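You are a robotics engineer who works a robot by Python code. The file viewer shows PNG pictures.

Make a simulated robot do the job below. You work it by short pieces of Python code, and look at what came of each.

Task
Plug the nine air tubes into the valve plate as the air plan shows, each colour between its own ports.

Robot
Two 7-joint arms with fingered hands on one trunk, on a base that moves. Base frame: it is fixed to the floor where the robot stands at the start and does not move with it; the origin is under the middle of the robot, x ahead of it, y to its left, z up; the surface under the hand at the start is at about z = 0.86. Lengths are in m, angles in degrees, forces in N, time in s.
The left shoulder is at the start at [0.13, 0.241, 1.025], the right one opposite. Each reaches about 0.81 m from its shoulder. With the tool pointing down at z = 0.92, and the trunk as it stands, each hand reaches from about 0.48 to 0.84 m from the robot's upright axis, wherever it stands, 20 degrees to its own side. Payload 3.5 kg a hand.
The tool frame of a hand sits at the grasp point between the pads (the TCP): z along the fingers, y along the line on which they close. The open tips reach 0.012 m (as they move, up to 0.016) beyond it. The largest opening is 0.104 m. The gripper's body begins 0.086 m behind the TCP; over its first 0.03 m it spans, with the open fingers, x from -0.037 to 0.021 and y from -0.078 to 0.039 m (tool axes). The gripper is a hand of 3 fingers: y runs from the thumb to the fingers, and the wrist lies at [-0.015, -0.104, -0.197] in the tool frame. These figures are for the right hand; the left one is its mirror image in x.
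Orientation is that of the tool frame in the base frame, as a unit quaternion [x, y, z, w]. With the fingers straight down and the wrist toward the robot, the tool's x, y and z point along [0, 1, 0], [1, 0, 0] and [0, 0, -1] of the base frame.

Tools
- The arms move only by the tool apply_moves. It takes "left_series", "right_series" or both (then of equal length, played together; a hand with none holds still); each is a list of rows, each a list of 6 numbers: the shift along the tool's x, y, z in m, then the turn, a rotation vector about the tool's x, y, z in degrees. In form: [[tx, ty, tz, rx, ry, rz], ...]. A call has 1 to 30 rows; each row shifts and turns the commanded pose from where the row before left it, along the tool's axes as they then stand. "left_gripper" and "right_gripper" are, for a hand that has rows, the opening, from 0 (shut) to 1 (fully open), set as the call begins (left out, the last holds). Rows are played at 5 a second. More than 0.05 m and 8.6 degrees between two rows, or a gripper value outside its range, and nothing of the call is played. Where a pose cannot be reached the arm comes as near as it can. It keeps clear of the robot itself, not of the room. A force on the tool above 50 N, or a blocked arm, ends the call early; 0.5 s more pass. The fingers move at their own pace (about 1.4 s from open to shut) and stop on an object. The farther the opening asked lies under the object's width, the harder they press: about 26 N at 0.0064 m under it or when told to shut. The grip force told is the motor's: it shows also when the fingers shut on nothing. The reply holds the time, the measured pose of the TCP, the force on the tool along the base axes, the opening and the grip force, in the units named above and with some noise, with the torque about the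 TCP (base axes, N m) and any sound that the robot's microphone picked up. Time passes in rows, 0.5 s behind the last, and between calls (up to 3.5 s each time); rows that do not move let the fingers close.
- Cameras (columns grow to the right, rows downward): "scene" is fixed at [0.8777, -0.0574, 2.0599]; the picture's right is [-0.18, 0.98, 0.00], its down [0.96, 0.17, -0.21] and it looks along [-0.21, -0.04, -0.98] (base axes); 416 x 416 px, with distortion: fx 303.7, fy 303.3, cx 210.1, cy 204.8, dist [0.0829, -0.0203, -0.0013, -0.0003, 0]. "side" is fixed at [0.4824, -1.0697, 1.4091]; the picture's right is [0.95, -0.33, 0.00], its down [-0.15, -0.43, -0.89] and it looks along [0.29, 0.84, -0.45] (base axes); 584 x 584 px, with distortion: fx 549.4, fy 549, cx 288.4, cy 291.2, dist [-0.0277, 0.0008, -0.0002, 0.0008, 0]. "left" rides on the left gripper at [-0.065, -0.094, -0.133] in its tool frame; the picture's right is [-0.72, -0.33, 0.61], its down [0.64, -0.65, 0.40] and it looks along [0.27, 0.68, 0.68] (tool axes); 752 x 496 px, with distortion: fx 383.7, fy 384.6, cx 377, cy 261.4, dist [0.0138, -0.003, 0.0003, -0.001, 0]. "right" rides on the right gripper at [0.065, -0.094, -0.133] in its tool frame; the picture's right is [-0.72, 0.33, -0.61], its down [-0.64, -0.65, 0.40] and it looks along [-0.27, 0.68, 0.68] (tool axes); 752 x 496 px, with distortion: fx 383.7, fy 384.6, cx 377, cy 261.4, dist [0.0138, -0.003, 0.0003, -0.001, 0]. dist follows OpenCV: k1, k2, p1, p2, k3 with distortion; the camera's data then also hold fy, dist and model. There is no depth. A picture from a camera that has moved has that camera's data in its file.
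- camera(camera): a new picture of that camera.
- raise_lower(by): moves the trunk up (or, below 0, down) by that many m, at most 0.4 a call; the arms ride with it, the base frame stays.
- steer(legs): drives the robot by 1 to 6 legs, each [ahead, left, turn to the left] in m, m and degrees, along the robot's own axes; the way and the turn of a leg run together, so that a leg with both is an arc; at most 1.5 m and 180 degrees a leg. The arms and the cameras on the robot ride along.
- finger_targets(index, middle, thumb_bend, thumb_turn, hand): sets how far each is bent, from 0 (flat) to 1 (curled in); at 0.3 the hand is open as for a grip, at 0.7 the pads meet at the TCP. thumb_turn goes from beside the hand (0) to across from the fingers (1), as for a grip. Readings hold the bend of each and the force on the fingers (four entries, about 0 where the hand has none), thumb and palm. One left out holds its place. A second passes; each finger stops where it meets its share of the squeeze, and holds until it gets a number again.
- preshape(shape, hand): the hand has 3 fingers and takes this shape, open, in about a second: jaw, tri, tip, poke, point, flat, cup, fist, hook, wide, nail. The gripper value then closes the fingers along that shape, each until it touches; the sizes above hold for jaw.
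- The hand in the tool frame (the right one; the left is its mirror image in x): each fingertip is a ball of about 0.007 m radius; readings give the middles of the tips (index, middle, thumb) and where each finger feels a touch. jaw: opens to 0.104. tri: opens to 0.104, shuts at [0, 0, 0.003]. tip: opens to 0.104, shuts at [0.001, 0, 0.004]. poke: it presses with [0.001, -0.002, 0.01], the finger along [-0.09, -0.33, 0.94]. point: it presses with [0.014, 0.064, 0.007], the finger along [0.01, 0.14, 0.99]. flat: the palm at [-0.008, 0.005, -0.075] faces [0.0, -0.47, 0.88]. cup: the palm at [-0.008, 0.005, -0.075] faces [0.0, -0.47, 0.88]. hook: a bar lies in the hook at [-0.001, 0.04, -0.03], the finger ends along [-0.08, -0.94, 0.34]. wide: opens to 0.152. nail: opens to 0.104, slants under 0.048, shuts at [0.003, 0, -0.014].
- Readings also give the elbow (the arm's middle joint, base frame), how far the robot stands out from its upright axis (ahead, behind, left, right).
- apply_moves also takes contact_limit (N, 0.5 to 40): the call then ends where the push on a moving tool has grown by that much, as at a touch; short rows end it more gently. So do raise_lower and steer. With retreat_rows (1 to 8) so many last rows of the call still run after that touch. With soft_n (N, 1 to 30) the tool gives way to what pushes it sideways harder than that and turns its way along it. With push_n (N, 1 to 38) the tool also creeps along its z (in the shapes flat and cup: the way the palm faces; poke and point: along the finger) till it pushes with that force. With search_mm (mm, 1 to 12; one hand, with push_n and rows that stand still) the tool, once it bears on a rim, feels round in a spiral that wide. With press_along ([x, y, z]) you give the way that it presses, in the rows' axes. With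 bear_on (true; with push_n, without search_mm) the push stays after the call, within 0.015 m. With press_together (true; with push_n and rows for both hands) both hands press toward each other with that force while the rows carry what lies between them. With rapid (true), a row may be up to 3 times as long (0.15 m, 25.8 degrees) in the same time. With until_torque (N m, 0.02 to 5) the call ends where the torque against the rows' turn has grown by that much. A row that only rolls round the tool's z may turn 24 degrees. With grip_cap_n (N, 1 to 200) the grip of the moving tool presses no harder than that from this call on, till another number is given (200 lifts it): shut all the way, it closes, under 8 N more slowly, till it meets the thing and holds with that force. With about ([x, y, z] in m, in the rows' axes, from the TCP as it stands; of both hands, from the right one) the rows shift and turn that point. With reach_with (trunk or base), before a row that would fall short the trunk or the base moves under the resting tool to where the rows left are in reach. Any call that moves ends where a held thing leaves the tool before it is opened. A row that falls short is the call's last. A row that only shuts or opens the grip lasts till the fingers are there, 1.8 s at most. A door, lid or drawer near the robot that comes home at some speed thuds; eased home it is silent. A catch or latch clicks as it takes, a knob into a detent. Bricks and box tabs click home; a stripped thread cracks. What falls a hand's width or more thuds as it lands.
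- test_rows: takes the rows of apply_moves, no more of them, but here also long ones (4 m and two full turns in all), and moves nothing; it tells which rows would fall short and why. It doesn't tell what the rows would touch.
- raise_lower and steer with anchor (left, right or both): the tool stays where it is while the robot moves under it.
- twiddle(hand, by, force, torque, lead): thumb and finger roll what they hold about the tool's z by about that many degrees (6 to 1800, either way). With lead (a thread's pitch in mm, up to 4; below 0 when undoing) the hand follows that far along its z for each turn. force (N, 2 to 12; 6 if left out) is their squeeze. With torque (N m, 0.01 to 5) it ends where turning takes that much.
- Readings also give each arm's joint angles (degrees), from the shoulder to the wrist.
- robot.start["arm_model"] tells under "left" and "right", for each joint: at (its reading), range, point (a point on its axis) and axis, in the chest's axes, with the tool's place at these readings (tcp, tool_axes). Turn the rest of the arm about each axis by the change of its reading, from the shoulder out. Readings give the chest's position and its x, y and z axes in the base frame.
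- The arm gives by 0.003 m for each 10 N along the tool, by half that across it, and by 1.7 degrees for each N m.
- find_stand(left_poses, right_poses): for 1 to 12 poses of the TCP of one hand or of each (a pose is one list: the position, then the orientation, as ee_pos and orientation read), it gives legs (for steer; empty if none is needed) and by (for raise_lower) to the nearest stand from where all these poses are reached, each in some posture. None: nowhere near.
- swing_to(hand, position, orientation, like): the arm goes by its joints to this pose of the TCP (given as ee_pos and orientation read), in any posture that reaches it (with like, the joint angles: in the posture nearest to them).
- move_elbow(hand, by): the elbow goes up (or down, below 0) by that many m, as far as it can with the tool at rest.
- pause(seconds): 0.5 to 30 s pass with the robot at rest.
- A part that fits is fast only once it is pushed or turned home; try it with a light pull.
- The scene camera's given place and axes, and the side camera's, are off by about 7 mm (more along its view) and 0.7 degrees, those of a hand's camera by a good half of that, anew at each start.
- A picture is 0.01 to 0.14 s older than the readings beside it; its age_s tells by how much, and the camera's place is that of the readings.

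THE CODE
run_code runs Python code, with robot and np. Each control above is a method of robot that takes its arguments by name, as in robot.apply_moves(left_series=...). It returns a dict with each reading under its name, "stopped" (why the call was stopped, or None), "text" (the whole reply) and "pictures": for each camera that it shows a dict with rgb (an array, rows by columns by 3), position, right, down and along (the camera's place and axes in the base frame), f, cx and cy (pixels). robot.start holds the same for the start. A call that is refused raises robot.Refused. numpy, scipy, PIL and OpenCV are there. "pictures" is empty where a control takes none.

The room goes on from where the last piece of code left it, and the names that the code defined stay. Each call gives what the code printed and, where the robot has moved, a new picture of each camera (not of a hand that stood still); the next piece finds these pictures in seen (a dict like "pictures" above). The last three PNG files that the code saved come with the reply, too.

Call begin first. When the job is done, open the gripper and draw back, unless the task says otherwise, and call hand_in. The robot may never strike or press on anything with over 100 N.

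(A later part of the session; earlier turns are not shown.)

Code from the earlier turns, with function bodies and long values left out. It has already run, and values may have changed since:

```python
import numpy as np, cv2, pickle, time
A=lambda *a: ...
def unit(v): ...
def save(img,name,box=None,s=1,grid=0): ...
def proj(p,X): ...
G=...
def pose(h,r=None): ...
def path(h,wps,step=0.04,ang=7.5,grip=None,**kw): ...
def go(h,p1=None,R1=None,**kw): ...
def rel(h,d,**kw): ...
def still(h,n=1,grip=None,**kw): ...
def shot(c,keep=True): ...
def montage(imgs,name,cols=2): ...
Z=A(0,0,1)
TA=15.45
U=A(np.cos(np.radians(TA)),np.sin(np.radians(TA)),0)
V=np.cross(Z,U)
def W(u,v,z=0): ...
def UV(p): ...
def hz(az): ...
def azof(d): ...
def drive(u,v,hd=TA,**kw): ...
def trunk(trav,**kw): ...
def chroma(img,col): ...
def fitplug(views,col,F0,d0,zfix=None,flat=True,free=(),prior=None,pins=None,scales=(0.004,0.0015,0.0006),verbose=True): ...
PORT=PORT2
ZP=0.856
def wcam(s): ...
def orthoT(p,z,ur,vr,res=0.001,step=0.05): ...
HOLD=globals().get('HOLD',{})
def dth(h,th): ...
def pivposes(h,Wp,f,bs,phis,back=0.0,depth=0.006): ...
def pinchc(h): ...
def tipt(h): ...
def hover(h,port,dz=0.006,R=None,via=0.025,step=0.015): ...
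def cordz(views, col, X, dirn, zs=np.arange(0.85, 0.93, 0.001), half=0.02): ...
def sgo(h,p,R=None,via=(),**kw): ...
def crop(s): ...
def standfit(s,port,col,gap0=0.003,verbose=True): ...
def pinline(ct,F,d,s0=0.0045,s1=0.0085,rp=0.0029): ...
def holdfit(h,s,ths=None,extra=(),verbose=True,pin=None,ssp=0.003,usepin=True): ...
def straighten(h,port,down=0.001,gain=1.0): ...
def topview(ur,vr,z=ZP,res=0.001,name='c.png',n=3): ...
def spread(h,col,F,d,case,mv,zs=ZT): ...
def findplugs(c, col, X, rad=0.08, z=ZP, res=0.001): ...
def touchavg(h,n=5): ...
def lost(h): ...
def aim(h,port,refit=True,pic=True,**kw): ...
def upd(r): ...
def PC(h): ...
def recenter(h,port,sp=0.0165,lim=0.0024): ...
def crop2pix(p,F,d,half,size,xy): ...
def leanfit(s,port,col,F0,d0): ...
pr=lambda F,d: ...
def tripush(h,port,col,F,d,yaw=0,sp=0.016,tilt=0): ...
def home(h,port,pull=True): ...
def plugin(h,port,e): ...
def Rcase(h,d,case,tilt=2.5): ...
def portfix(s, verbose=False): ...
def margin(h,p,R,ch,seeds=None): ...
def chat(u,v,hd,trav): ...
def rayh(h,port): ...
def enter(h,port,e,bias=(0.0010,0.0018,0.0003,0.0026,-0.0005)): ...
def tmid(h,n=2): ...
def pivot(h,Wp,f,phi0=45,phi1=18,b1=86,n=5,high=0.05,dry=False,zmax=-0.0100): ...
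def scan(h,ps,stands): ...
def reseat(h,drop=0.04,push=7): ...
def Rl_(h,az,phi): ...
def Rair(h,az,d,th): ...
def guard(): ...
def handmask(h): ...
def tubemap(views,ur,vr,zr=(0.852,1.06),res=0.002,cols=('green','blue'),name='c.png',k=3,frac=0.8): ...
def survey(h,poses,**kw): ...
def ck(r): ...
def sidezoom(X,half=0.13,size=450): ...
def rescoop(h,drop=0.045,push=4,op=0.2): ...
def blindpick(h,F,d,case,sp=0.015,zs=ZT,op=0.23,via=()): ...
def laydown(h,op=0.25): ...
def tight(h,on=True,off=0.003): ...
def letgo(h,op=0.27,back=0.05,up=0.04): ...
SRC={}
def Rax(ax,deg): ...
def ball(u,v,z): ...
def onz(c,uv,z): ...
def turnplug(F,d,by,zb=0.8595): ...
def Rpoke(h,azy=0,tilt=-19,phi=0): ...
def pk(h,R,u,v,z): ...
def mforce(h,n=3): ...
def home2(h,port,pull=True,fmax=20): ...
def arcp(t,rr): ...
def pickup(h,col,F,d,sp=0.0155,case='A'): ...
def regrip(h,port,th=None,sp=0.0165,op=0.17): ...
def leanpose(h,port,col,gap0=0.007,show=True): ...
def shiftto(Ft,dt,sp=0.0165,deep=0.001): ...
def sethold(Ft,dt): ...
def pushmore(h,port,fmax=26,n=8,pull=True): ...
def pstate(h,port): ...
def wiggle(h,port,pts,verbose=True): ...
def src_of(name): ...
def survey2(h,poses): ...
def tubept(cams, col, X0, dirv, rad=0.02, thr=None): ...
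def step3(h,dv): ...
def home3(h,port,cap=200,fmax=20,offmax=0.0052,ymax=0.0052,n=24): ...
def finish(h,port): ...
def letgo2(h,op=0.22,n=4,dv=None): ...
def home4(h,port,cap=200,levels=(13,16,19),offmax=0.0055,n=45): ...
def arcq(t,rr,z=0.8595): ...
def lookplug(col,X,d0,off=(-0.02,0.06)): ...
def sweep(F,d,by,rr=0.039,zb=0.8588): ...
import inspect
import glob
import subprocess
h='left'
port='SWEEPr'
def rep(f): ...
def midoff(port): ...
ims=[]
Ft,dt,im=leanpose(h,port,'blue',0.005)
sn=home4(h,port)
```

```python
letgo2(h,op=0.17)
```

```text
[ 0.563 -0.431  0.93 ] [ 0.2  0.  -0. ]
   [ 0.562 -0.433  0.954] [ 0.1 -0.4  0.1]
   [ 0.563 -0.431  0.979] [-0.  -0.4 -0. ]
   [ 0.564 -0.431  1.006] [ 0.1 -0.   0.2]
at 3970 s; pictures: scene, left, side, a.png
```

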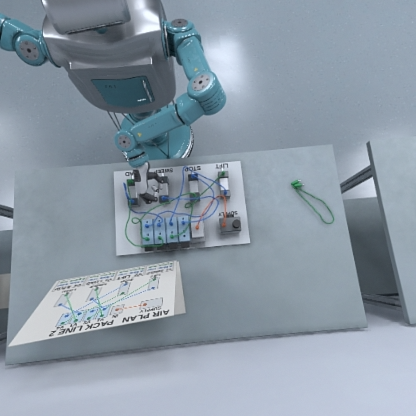

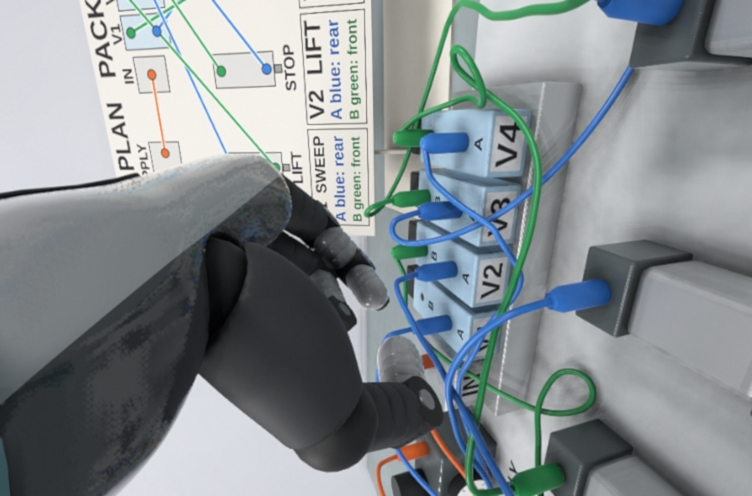

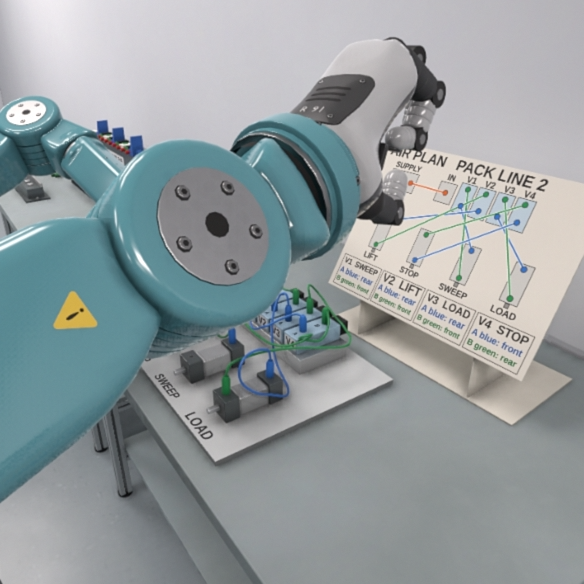

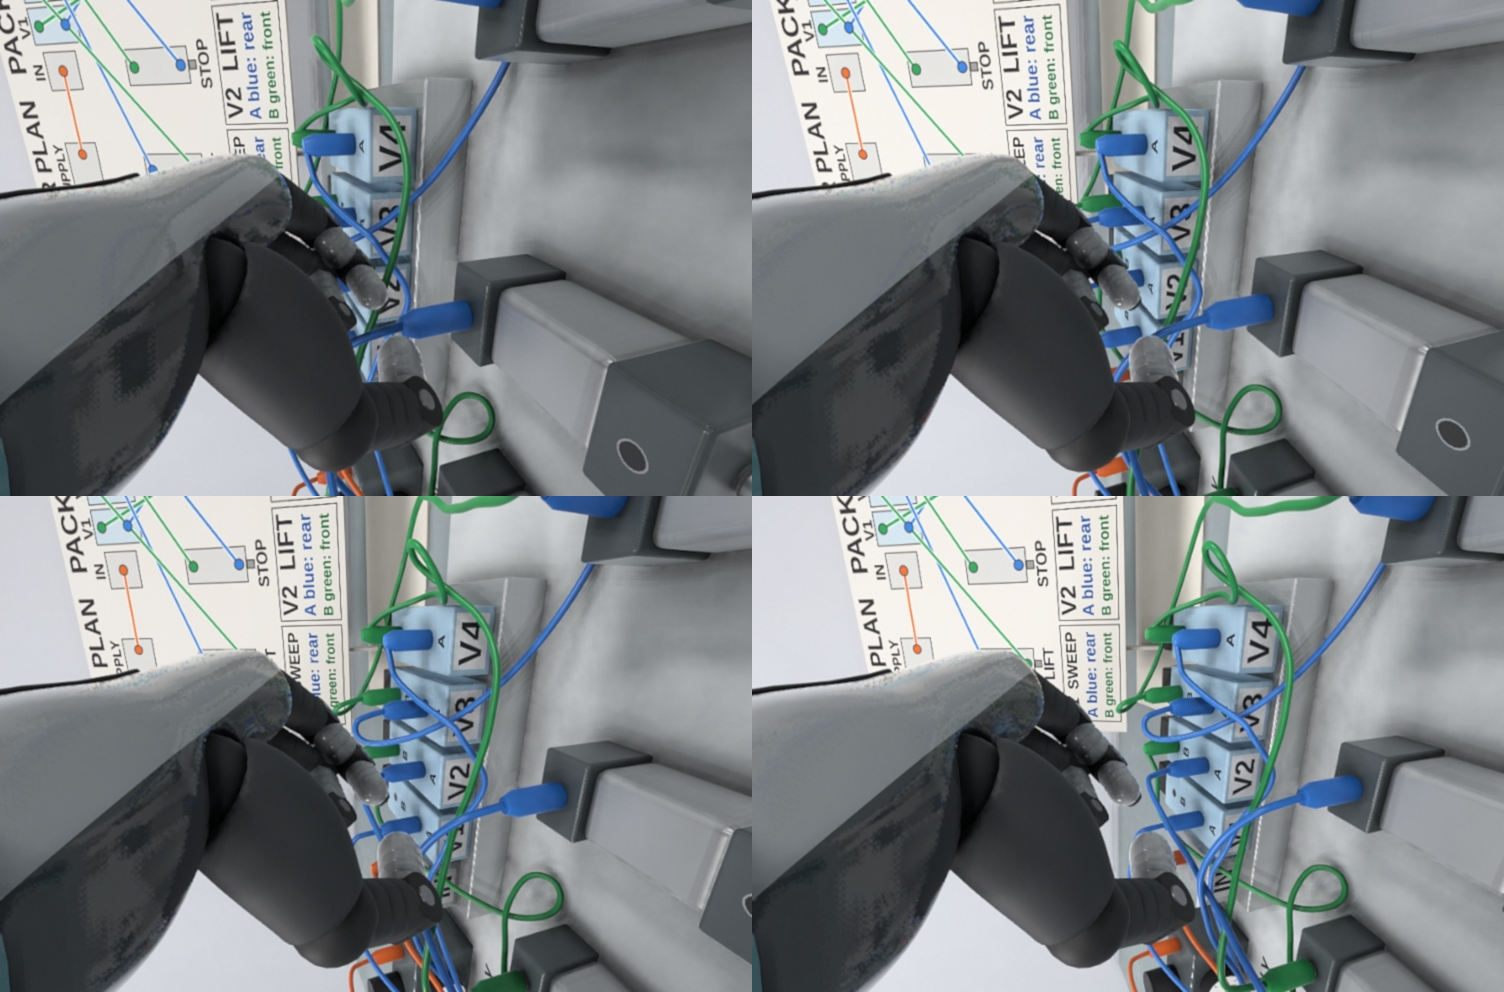

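```python
r=rel(h,Z*0.06,step=0.008,contact_limit=2.5); print(r['stopped'],mforce(h)[0])
def src(*names):
    for n in names:
        best=None
        for fn in sorted(glob.glob('lib*.py'),key=lambda s:int(s[3:-3])):
            t=open(fn).read().split('\n')
            for i,l in enumerate(t):
                if l.startswith('def %s('%n):
                    j=i+1
                    while j<len(t) and (t[j].startswith(' ') or t[j]==''): j+=1
                    best='\n'.join(t[i:j]).rstrip()
        print(best if best else n+' ?')
src('survey2','topview','tubept','sweep','lookplug','pickup','pivot','Rl_','drive','trunk','go','sgo','scan','findplugs','standfit','tight')
```

```text
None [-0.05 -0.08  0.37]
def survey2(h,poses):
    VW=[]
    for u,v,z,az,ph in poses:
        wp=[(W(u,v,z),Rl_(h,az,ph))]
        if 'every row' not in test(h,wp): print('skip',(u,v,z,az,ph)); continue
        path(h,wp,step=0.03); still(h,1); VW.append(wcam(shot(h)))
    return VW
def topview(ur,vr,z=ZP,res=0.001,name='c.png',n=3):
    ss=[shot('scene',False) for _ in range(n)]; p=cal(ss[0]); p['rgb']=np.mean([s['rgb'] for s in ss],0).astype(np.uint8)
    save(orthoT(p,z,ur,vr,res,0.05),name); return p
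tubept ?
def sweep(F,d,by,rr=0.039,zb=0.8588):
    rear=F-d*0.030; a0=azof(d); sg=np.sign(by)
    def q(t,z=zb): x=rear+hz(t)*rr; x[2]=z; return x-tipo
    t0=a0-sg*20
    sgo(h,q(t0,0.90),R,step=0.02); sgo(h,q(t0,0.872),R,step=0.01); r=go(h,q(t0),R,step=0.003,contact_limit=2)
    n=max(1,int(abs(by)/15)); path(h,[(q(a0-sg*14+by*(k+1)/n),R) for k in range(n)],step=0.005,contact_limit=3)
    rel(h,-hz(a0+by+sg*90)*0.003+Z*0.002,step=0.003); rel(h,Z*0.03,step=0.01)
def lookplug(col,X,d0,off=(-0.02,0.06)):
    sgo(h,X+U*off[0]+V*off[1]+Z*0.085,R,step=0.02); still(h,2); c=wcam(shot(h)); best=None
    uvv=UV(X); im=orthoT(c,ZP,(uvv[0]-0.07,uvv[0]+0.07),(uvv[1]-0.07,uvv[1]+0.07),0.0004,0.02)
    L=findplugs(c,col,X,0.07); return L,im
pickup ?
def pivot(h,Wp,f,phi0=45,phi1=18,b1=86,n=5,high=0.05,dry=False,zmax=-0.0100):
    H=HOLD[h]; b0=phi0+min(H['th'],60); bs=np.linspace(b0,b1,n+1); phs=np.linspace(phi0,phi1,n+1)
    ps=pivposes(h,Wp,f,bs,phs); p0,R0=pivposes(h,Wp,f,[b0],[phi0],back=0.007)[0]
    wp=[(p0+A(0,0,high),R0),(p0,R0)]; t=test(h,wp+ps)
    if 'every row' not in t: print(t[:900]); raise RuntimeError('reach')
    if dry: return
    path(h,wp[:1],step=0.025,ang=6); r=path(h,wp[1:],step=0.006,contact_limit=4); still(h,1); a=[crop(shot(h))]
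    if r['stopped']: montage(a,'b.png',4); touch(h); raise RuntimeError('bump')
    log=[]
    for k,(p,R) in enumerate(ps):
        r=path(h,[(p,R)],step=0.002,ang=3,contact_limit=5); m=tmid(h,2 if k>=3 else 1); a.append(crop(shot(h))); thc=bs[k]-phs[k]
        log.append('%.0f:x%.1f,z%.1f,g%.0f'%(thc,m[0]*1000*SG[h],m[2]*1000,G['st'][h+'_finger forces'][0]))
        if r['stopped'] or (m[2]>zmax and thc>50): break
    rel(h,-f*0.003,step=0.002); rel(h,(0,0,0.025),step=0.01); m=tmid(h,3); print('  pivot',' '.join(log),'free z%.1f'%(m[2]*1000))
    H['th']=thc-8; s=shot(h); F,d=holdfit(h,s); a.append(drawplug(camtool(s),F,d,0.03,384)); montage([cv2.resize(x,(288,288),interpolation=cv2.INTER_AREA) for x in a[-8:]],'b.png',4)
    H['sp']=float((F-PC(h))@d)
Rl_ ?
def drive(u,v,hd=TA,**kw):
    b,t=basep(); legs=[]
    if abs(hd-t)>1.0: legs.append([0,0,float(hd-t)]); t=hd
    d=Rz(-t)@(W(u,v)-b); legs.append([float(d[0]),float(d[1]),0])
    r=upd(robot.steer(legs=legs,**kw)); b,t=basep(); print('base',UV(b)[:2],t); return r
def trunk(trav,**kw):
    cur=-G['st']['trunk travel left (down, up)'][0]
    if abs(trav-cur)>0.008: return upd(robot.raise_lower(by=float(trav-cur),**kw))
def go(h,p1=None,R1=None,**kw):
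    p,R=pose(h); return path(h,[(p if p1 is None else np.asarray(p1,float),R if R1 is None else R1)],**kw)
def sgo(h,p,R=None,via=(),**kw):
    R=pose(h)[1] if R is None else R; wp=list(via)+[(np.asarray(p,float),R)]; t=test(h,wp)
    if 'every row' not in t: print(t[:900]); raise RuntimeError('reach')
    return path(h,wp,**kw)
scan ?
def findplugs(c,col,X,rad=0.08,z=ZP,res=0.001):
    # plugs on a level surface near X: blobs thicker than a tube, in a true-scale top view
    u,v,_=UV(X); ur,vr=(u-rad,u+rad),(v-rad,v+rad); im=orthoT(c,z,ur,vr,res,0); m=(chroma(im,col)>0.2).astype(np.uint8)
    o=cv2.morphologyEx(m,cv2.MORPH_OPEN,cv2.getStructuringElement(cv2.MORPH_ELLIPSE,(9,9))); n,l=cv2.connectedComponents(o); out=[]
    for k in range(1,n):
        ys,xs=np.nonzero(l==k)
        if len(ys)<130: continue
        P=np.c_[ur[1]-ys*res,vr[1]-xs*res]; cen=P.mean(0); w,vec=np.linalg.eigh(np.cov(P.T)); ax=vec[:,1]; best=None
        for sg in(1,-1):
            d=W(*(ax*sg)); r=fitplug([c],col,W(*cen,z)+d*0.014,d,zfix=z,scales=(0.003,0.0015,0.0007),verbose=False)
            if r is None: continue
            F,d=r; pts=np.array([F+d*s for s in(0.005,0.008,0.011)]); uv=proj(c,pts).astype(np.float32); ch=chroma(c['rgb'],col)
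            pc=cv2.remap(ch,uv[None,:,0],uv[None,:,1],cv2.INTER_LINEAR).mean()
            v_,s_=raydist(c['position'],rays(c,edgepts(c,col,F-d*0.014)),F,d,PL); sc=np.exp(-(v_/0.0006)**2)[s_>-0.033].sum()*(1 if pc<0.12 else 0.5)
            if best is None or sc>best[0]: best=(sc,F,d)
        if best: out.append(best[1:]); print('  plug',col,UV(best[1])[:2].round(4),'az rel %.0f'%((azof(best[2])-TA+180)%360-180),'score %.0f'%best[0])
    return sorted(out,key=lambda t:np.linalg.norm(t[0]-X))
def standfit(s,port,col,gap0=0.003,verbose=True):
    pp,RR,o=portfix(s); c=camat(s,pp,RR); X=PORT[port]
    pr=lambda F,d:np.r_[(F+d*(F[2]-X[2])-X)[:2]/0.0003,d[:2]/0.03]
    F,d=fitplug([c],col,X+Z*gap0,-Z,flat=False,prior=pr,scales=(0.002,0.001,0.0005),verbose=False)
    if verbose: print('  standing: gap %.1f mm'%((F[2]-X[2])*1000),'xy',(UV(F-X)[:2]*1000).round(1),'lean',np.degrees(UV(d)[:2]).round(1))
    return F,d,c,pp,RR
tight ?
at 3974 s; pictures: scene, left, side
```

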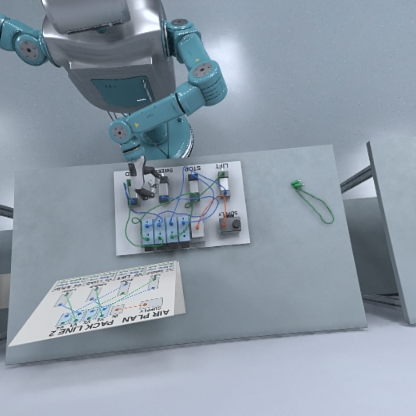

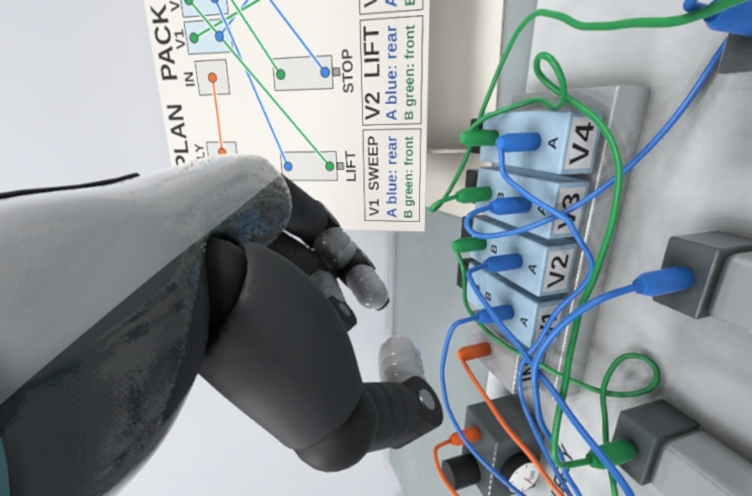

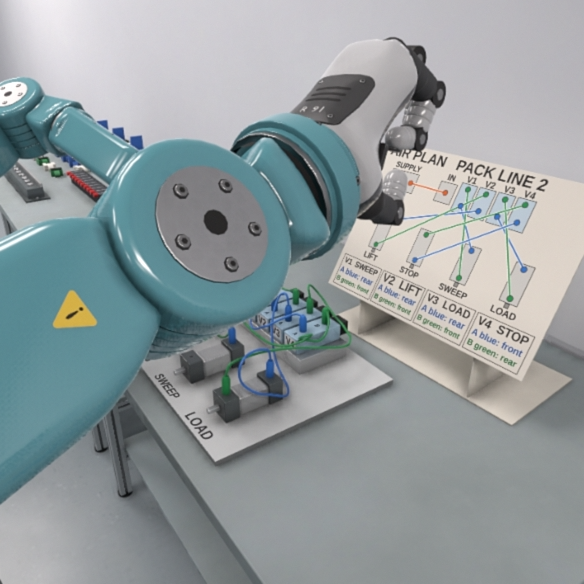

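```python
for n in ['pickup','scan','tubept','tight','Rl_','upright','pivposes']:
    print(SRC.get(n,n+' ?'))
drive(0.05,-0.50,anchor='left')
VW=survey2(h,[(0.62,-0.36,1.08,-120,45),(0.70,-0.30,1.06,-125,55),(0.72,-0.33,1.05,-150,55)])
for i,c in enumerate(VW[-3:]): save(c['rgb'],'abc'[i]+'.png')
```

```text
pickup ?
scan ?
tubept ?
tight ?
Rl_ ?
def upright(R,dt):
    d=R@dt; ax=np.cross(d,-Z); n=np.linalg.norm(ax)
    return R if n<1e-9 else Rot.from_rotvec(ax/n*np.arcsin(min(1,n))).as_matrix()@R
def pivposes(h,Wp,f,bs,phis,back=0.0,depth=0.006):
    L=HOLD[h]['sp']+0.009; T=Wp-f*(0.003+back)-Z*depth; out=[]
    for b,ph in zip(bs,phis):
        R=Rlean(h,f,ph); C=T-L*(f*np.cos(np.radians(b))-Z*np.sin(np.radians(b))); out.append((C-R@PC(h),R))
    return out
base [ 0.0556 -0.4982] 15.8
at 3982 s; pictures: scene, right, left, side, a.png, b.png, c.png
```

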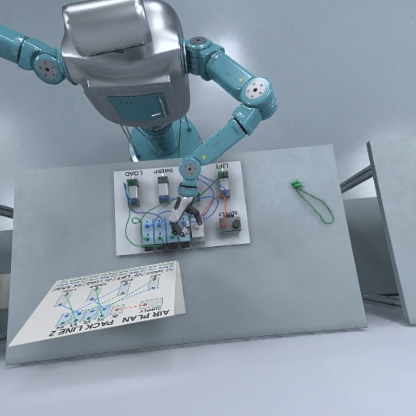

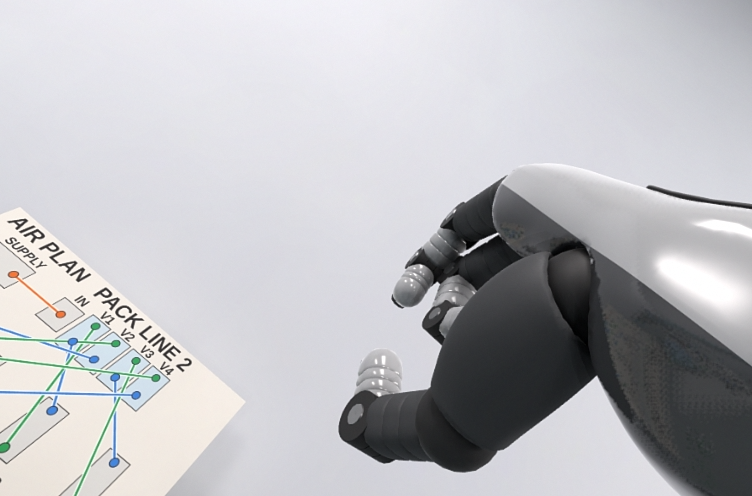

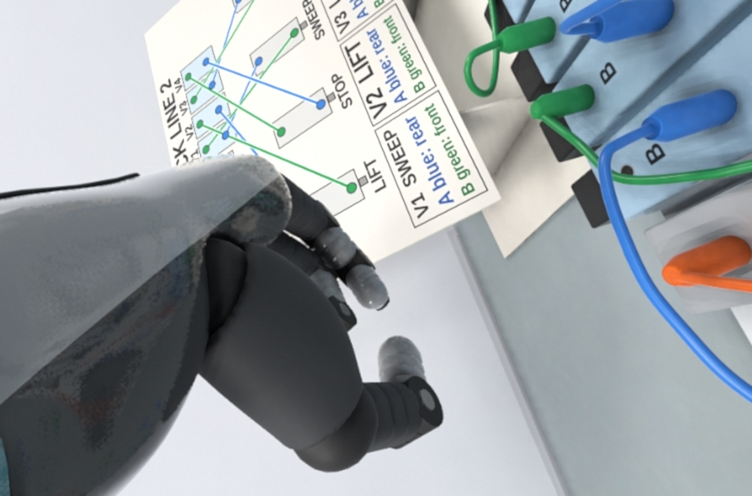

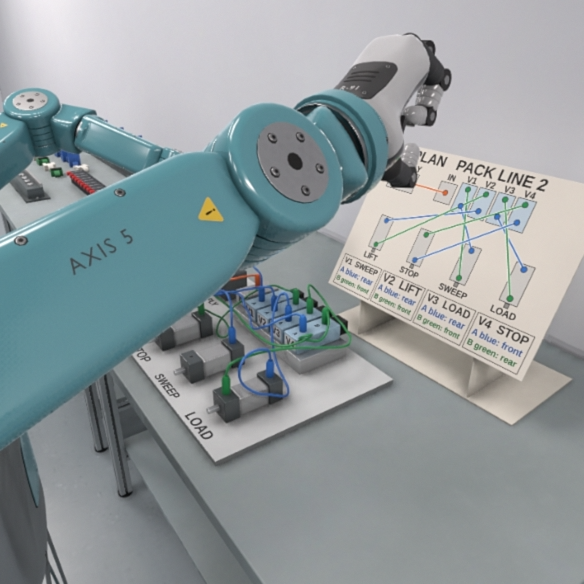

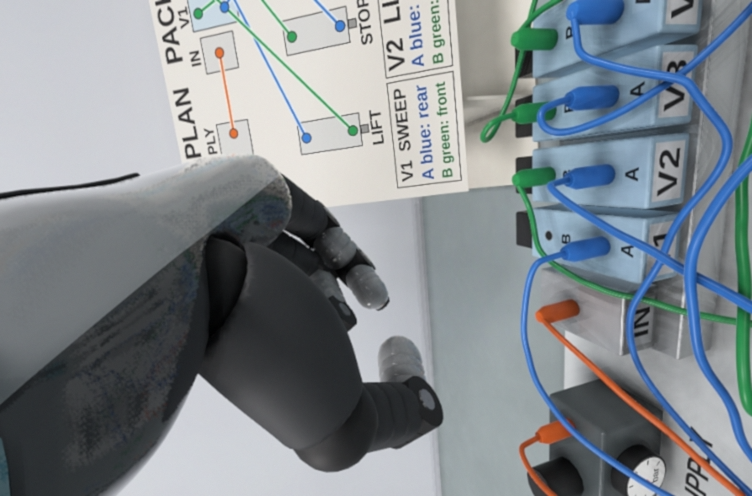

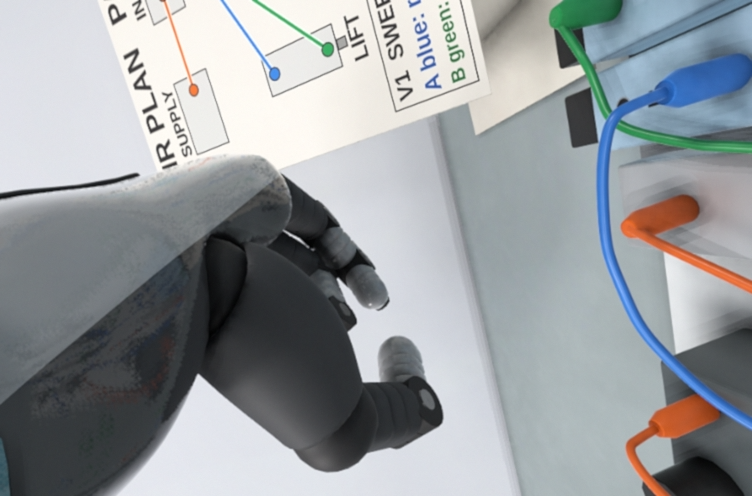

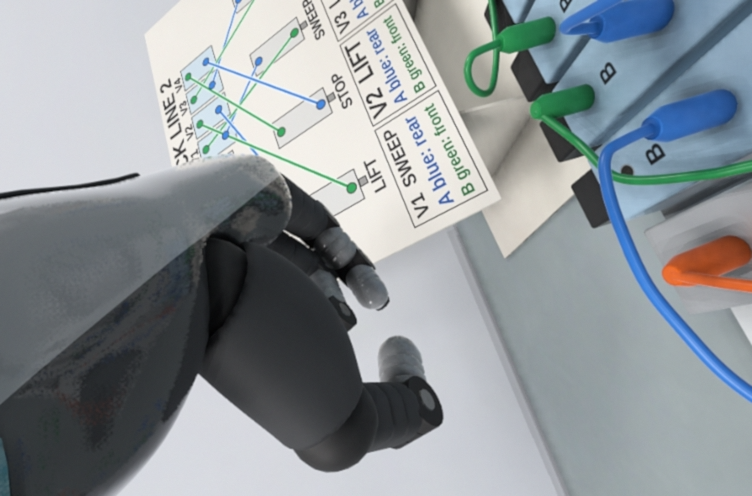

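```python
def slicefit(VW,col,axis,val,r1,r2,res=0.0005):
    # plane axis=val ; search other horizontal coordinate r1 and z r2
    a=np.arange(r1[0],r1[1],res); z=np.arange(r2[0],r2[1],res); AA,ZZ=np.meshgrid(a,z,indexing='ij')
    P=(U*AA[...,None]+V*val if axis=='v' else V*AA[...,None]+U*val)+Z*ZZ[...,None]
    S=np.ones(AA.shape)
    for c in VW:
        ch=c.get('_ch'+col)
        if ch is None: ch=c['_ch'+col]=cv2.GaussianBlur(np.clip(chroma(c['rgb'],col)/0.25,0,1).astype(np.float32),(0,0),2.0)
        uv=proj(c,P.reshape(-1,3)).astype(np.float32).reshape(*AA.shape,2)
        S*=cv2.remap(ch,uv[...,0],uv[...,1],cv2.INTER_LINEAR,borderValue=0.5)
    i,j=np.unravel_index(S.argmax(),S.shape); return a[i],z[j],S.max()
for v in np.arange(-0.40,-0.33,0.01):
    print('green v %.3f'%v,np.round(slicefit(VW,'green','v',v,(0.66,0.73),(0.92,0.98)),3))
for v in np.arange(-0.365,-0.28,0.015):
    print('blue v %.3f'%v,np.round(slicefit(VW,'blue','v',v,(0.64,0.73),(0.962,1.02)),3))
print([UV(c['position']).round(3) for c in VW]); print(UV(PORT['V1B']),UV(PORT['V1A']))
```

```text
green v -0.400 [0.711 0.943 0.895]
green v -0.390 [0.706 0.942 0.895]
green v -0.380 [0.702 0.943 0.906]
green v -0.370 [0.689 0.952 0.417]
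green v -0.360 [0.694 0.94  0.57 ]
green v -0.350 [0.677 0.936 0.883]
green v -0.340 [0.66  0.922 0.437]
green v -0.330 [0.724 0.937 0.   ]
blue v -0.365 [0.668 0.964 0.969]
blue v -0.350 [0.677 0.966 0.969]
blue v -0.335 [0.659 0.984 0.962]
blue v -0.320 [0.668 0.978 0.957]
blue v -0.305 [0.661 0.98  0.952]
blue v -0.290 [0.663 0.974 0.95 ]
[array([ 0.476, -0.431,  1.131]), array([ 0.547, -0.363,  1.083]), array([ 0.554, -0.322,  1.078])]
[ 0.7116 -0.3689  0.9207] [ 0.6636 -0.3689  0.9207]
at 3982 s; pictures: none, as the robot has not moved
```

```python
sgo(h,W(0.58,-0.30,1.10),Rl_(h,-110,30),step=0.03)
drive(0.04,-0.22)
sgo(h,W(0.53,0.10,1.02),Rl_(h,-90,0),step=0.03); still(h,2)
c=wcam(shot(h)); L=findplugs(c,'green',W(0.535,0.10,ZP),0.08)
save(orthoT(c,ZP,(0.44,0.76),(0.0,0.26),0.0005,0.05),'a.png')
p=topview((0.40,0.80),(-0.12,0.28))
print(G['st']['trunk travel left (down, up)'],UV(pose('right')[0]))
```

```text
base [ 0.038  -0.2173] 15.4
  plug green [0.5435 0.1149] az rel 85 score 49
[-0.234, 0.52] [ 0.5106 -0.5746  1.3272]
at 3988 s; pictures: scene, right, left, side, a.png, c.png
```

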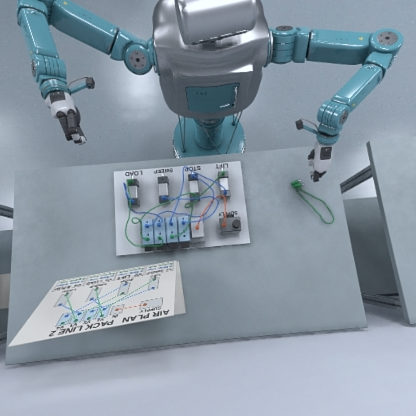

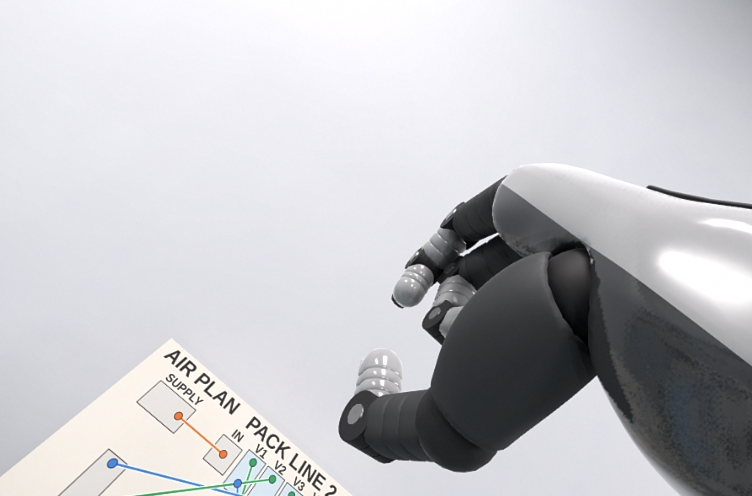

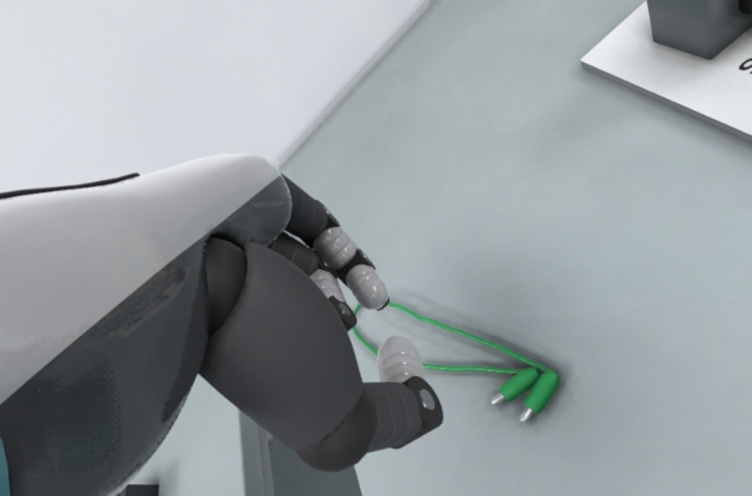

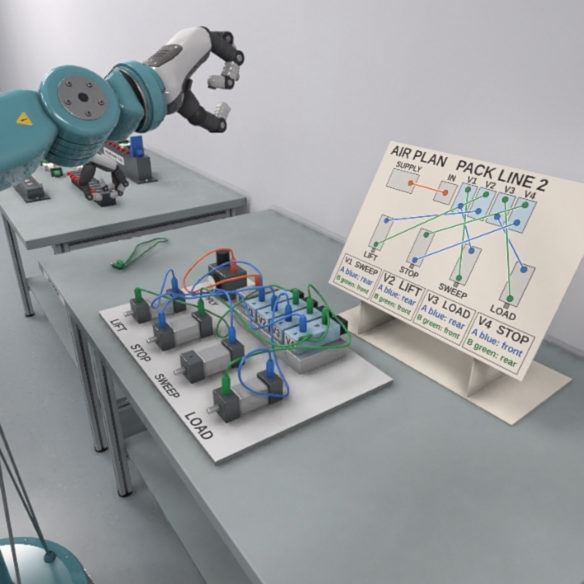

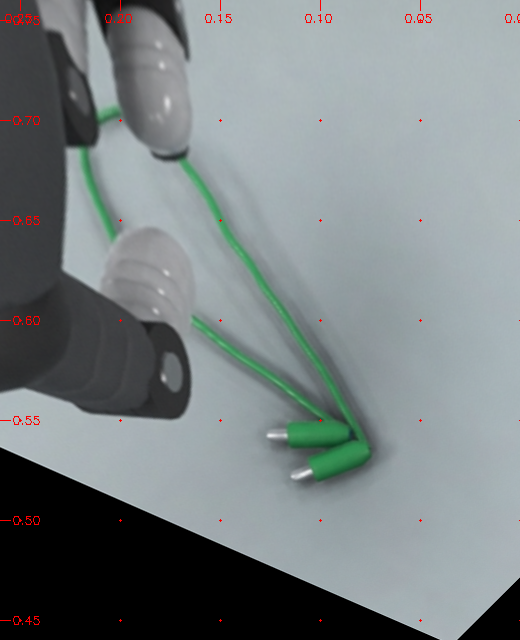

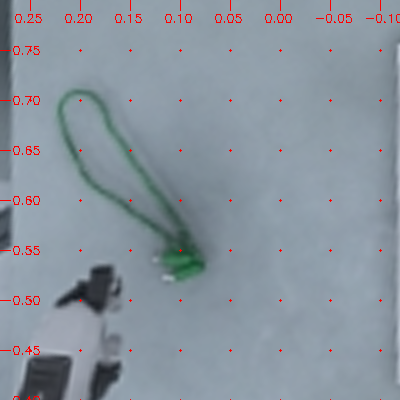

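```python
P1=fitplug([c],'green',W(0.543,0.115,ZP),W(-0.02,1,0),zfix=ZP,scales=(0.002,0.001,0.0007),verbose=False)
P2=fitplug([c],'green',W(0.5255,0.104,ZP),unit(W(-0.34,0.94,0)),zfix=ZP,scales=(0.002,0.001,0.0007),verbose=False)
for F,d in (P1,P2): print(UV(F).round(4),(azof(d)-TA+180)%360-180, UV(F-d*0.03).round(4))
upd(robot.preshape(shape='poke',hand=h))
R=Rl_(h,-90,-8); tipo=R@A(-0.001,-0.002,0.003)
sgo(h,W(0.531,0.14,0.92)-tipo,R,step=0.02); still(h,2)
c=wcam(shot(h))
P1=fitplug([c],'green',*P1,zfix=ZP,scales=(0.002,0.001,0.0007),verbose=False)
P2=fitplug([c],'green',*P2,zfix=ZP,scales=(0.002,0.001,0.0007),verbose=False)
for F,d in (P1,P2): print(UV(F).round(4),(azof(d)-TA+180)%360-180, UV(F-d*0.03).round(4))
save(orthoT(c,ZP,(0.47,0.60),(0.04,0.17),0.00025,0.01),'a.png')
```

```text
[0.5422 0.1151 0.856 ] 94.49678069234113 [0.5446 0.0852 0.856 ]
[0.5255 0.1037 0.856 ] 110.02846866477381 [0.5358 0.0755 0.856 ]
[0.5411 0.1139 0.856 ] 95.07542315637818 [0.5438 0.084  0.856 ]
[0.5246 0.1019 0.856 ] 109.94018749339625 [0.5348 0.0737 0.856 ]
at 3992 s; pictures: scene, left, side, a.png
```

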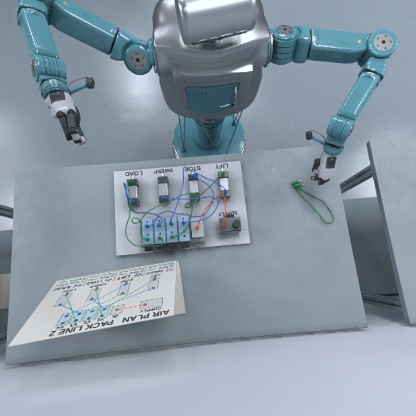

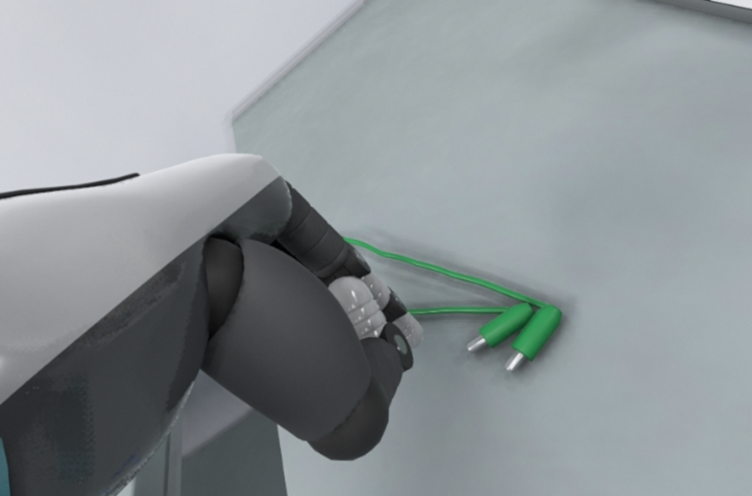

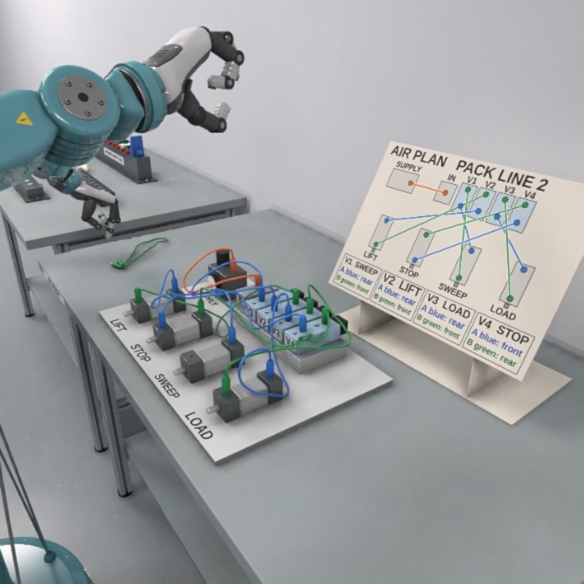

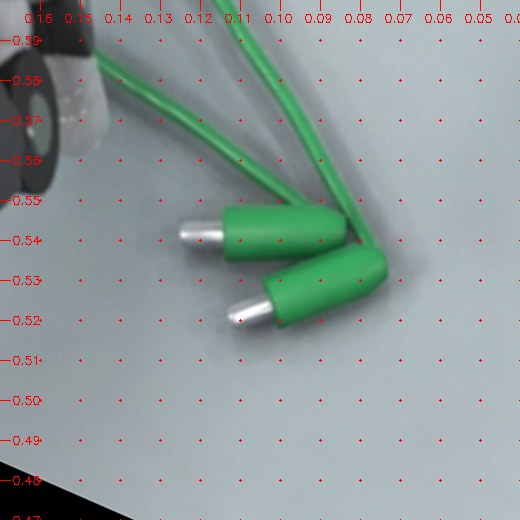

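```python
F,d=P2; rear=F-d*0.030; zb=0.8588
def q(t,rr=0.039,z=zb): x=rear+hz(TA+t)*rr; x[2]=z; return x-tipo
sgo(h,W(0.5285,0.133,0.875)-tipo,R,step=0.01); r=go(h,W(0.5285,0.133,zb)-tipo,R,step=0.003,contact_limit=2); print(r['stopped'])
r=path(h,[(q(98,0.041),R)]+[(q(t),R) for t in (110,125,140,155,162)],step=0.004,contact_limit=3); print(r['stopped'])
rel(h,-hz(TA+176+90)*0.003+Z*0.002,step=0.003); rel(h,Z*0.03,step=0.01)
L,im=lookplug('green',W(0.52,0.08,ZP),d); save(im,'a.png')
```

```text
None
None
  plug green [0.5499 0.0772] az rel -75 score 57
  plug green [0.5147 0.0746] az rel 174 score 81
at 4003 s; pictures: scene, left, side, a.png
```

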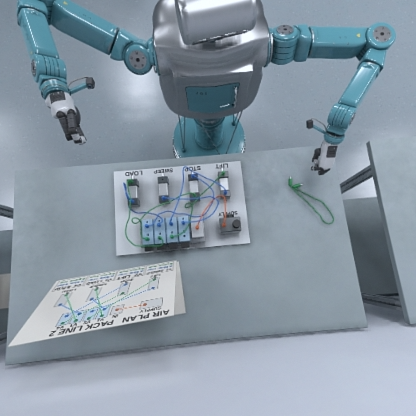

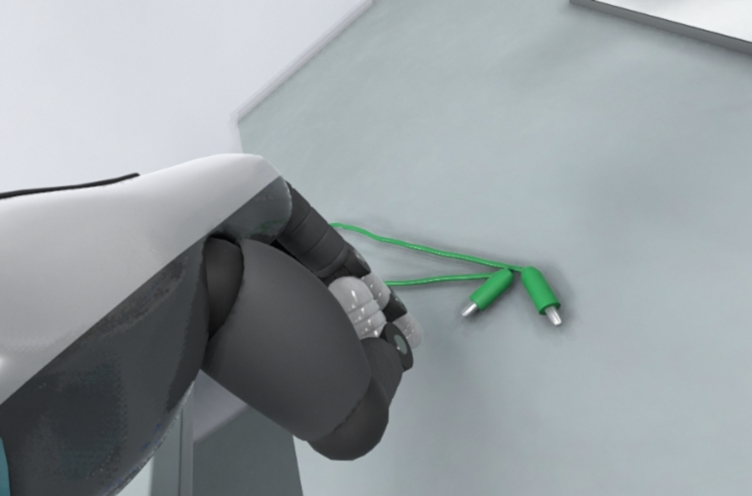

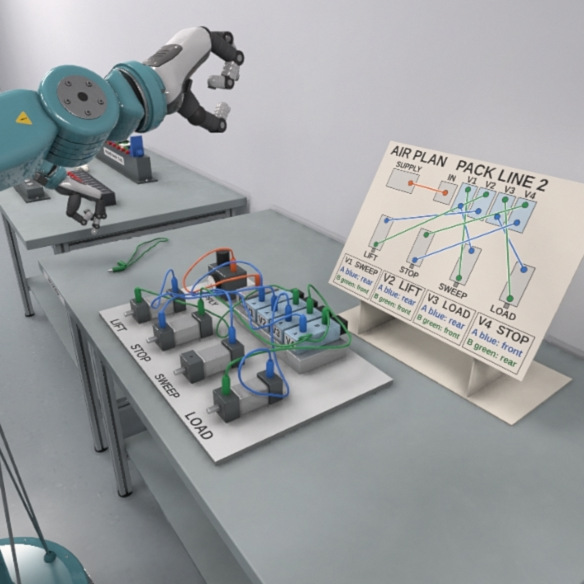

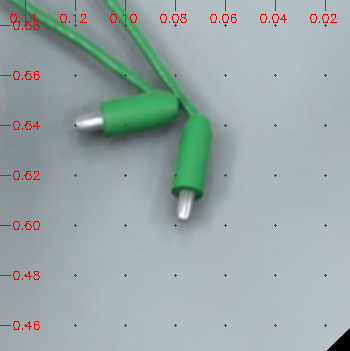

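```python
F,d=[x for x in L if UV(x[0])[0]<0.53][0]
sweep(F,d,62)
L,im=lookplug('green',W(0.53,0.06,ZP),d); save(im,'a.png')
```

```text
plug green [0.5406 0.0263] az rel -135 score 157
  plug green [0.5418 0.1085] az rel 100 score 110
at 4014 s; pictures: scene, left, side, a.png
```

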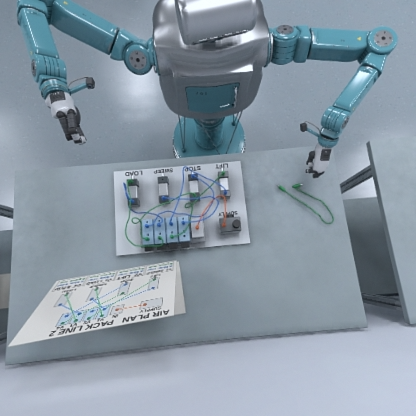

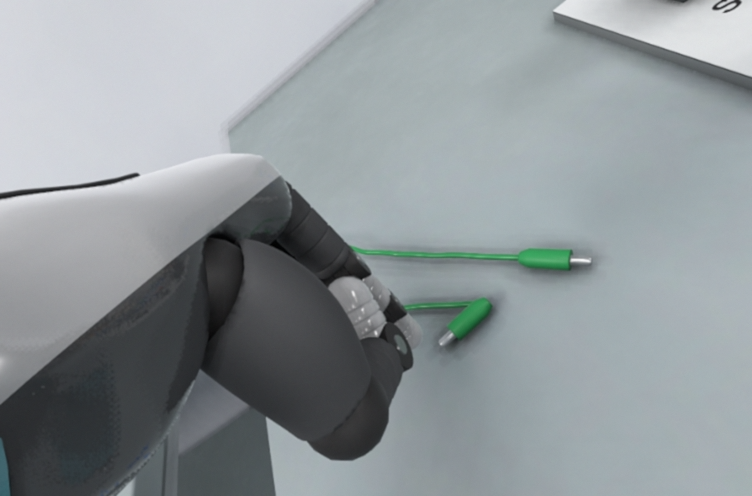

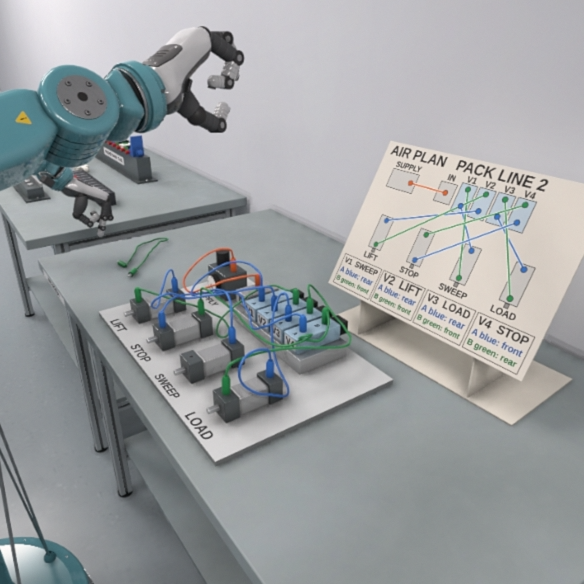

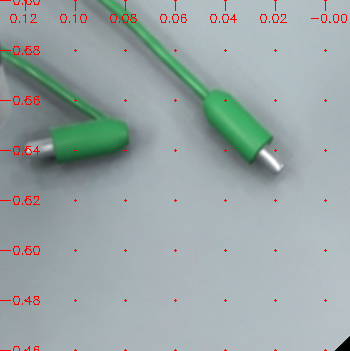

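```python
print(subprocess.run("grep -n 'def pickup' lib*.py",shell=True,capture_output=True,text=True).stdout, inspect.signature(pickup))
F,d=L[0]
rel(h,Z*0.03,step=0.01)
upd(robot.preshape(shape='nail',hand=h))
pickup(h,'green',F,d,sp=0.0155)
print(HOLD[h], UV(pose(h)[0]))
```

```text
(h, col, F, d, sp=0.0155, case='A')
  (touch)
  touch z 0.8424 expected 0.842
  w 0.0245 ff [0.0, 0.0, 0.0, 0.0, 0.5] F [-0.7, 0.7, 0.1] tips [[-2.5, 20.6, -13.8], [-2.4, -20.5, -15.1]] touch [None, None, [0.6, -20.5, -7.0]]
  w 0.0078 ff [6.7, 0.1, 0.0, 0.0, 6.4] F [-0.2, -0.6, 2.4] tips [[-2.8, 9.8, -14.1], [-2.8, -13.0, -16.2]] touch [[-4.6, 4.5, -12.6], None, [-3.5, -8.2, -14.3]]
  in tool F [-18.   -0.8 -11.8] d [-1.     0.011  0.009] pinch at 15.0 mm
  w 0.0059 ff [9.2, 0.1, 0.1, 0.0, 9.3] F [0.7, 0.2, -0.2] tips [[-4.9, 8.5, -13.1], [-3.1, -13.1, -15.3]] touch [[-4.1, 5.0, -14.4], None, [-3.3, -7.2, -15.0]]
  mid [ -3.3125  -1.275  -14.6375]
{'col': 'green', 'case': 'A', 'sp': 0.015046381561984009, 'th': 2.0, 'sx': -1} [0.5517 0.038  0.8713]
at 4031 s; pictures: scene, left, side, a.png
```

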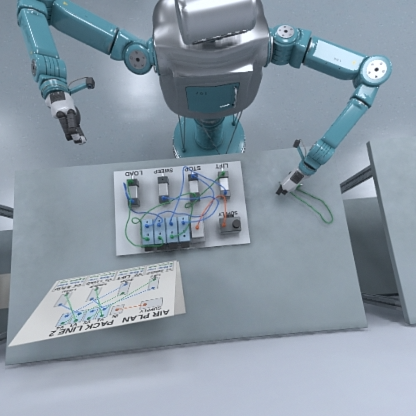

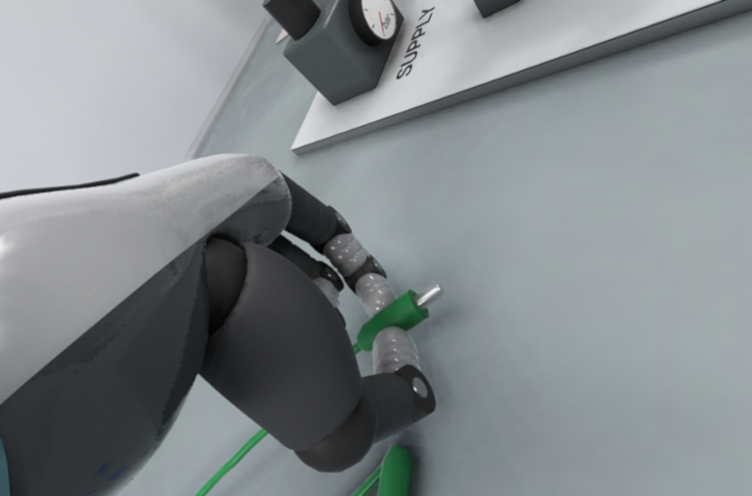

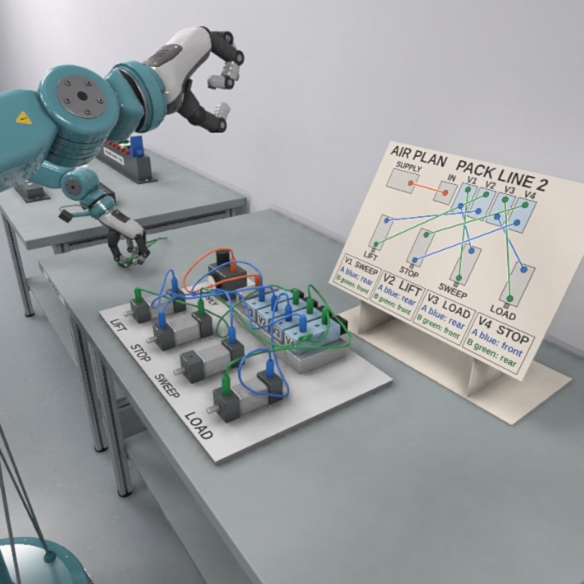

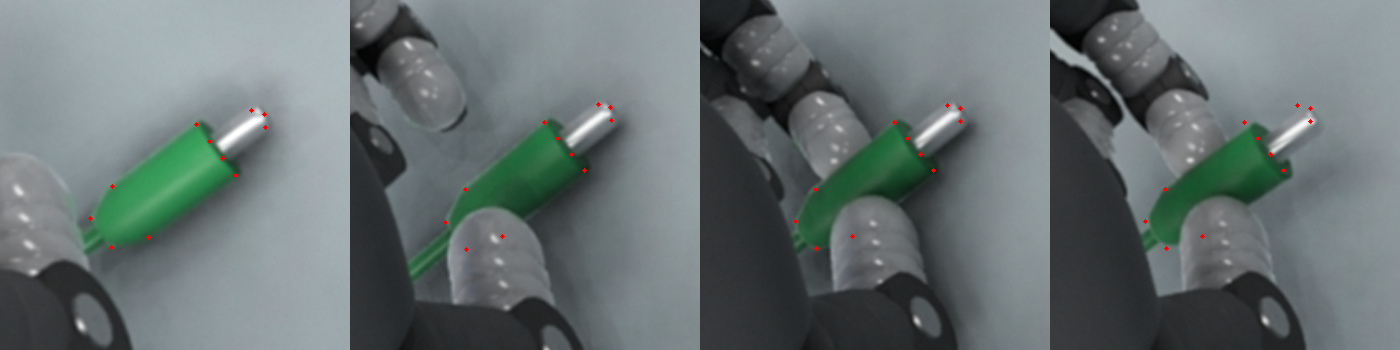

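```python
sgo(h,W(0.55,0.03,0.95),step=0.012)
sgo(h,W(0.51,-0.08,1.06),Rl_(h,-90,30),step=0.015,ang=5); still(h,1)
print(tmid(h,2)*1000, lost(h))
drive(-0.02,-0.42,anchor='left'); trunk(0.29,anchor='left')
print(UV(pose(h)[0]),tmid(h,2)*1000,G['st']['trunk travel left (down, up)'])
p=topview((0.36,0.80),(-0.50,0.28))
```

```text
[ -4.05   -1.325 -14.475] False
base [-0.0221 -0.4143] 14.9
[ 0.5115 -0.0811  1.0589] [ -3.025  -1.825 -14.2  ] [-0.29, 0.464]
at 4044 s; pictures: scene, right, left, side, c.png
```

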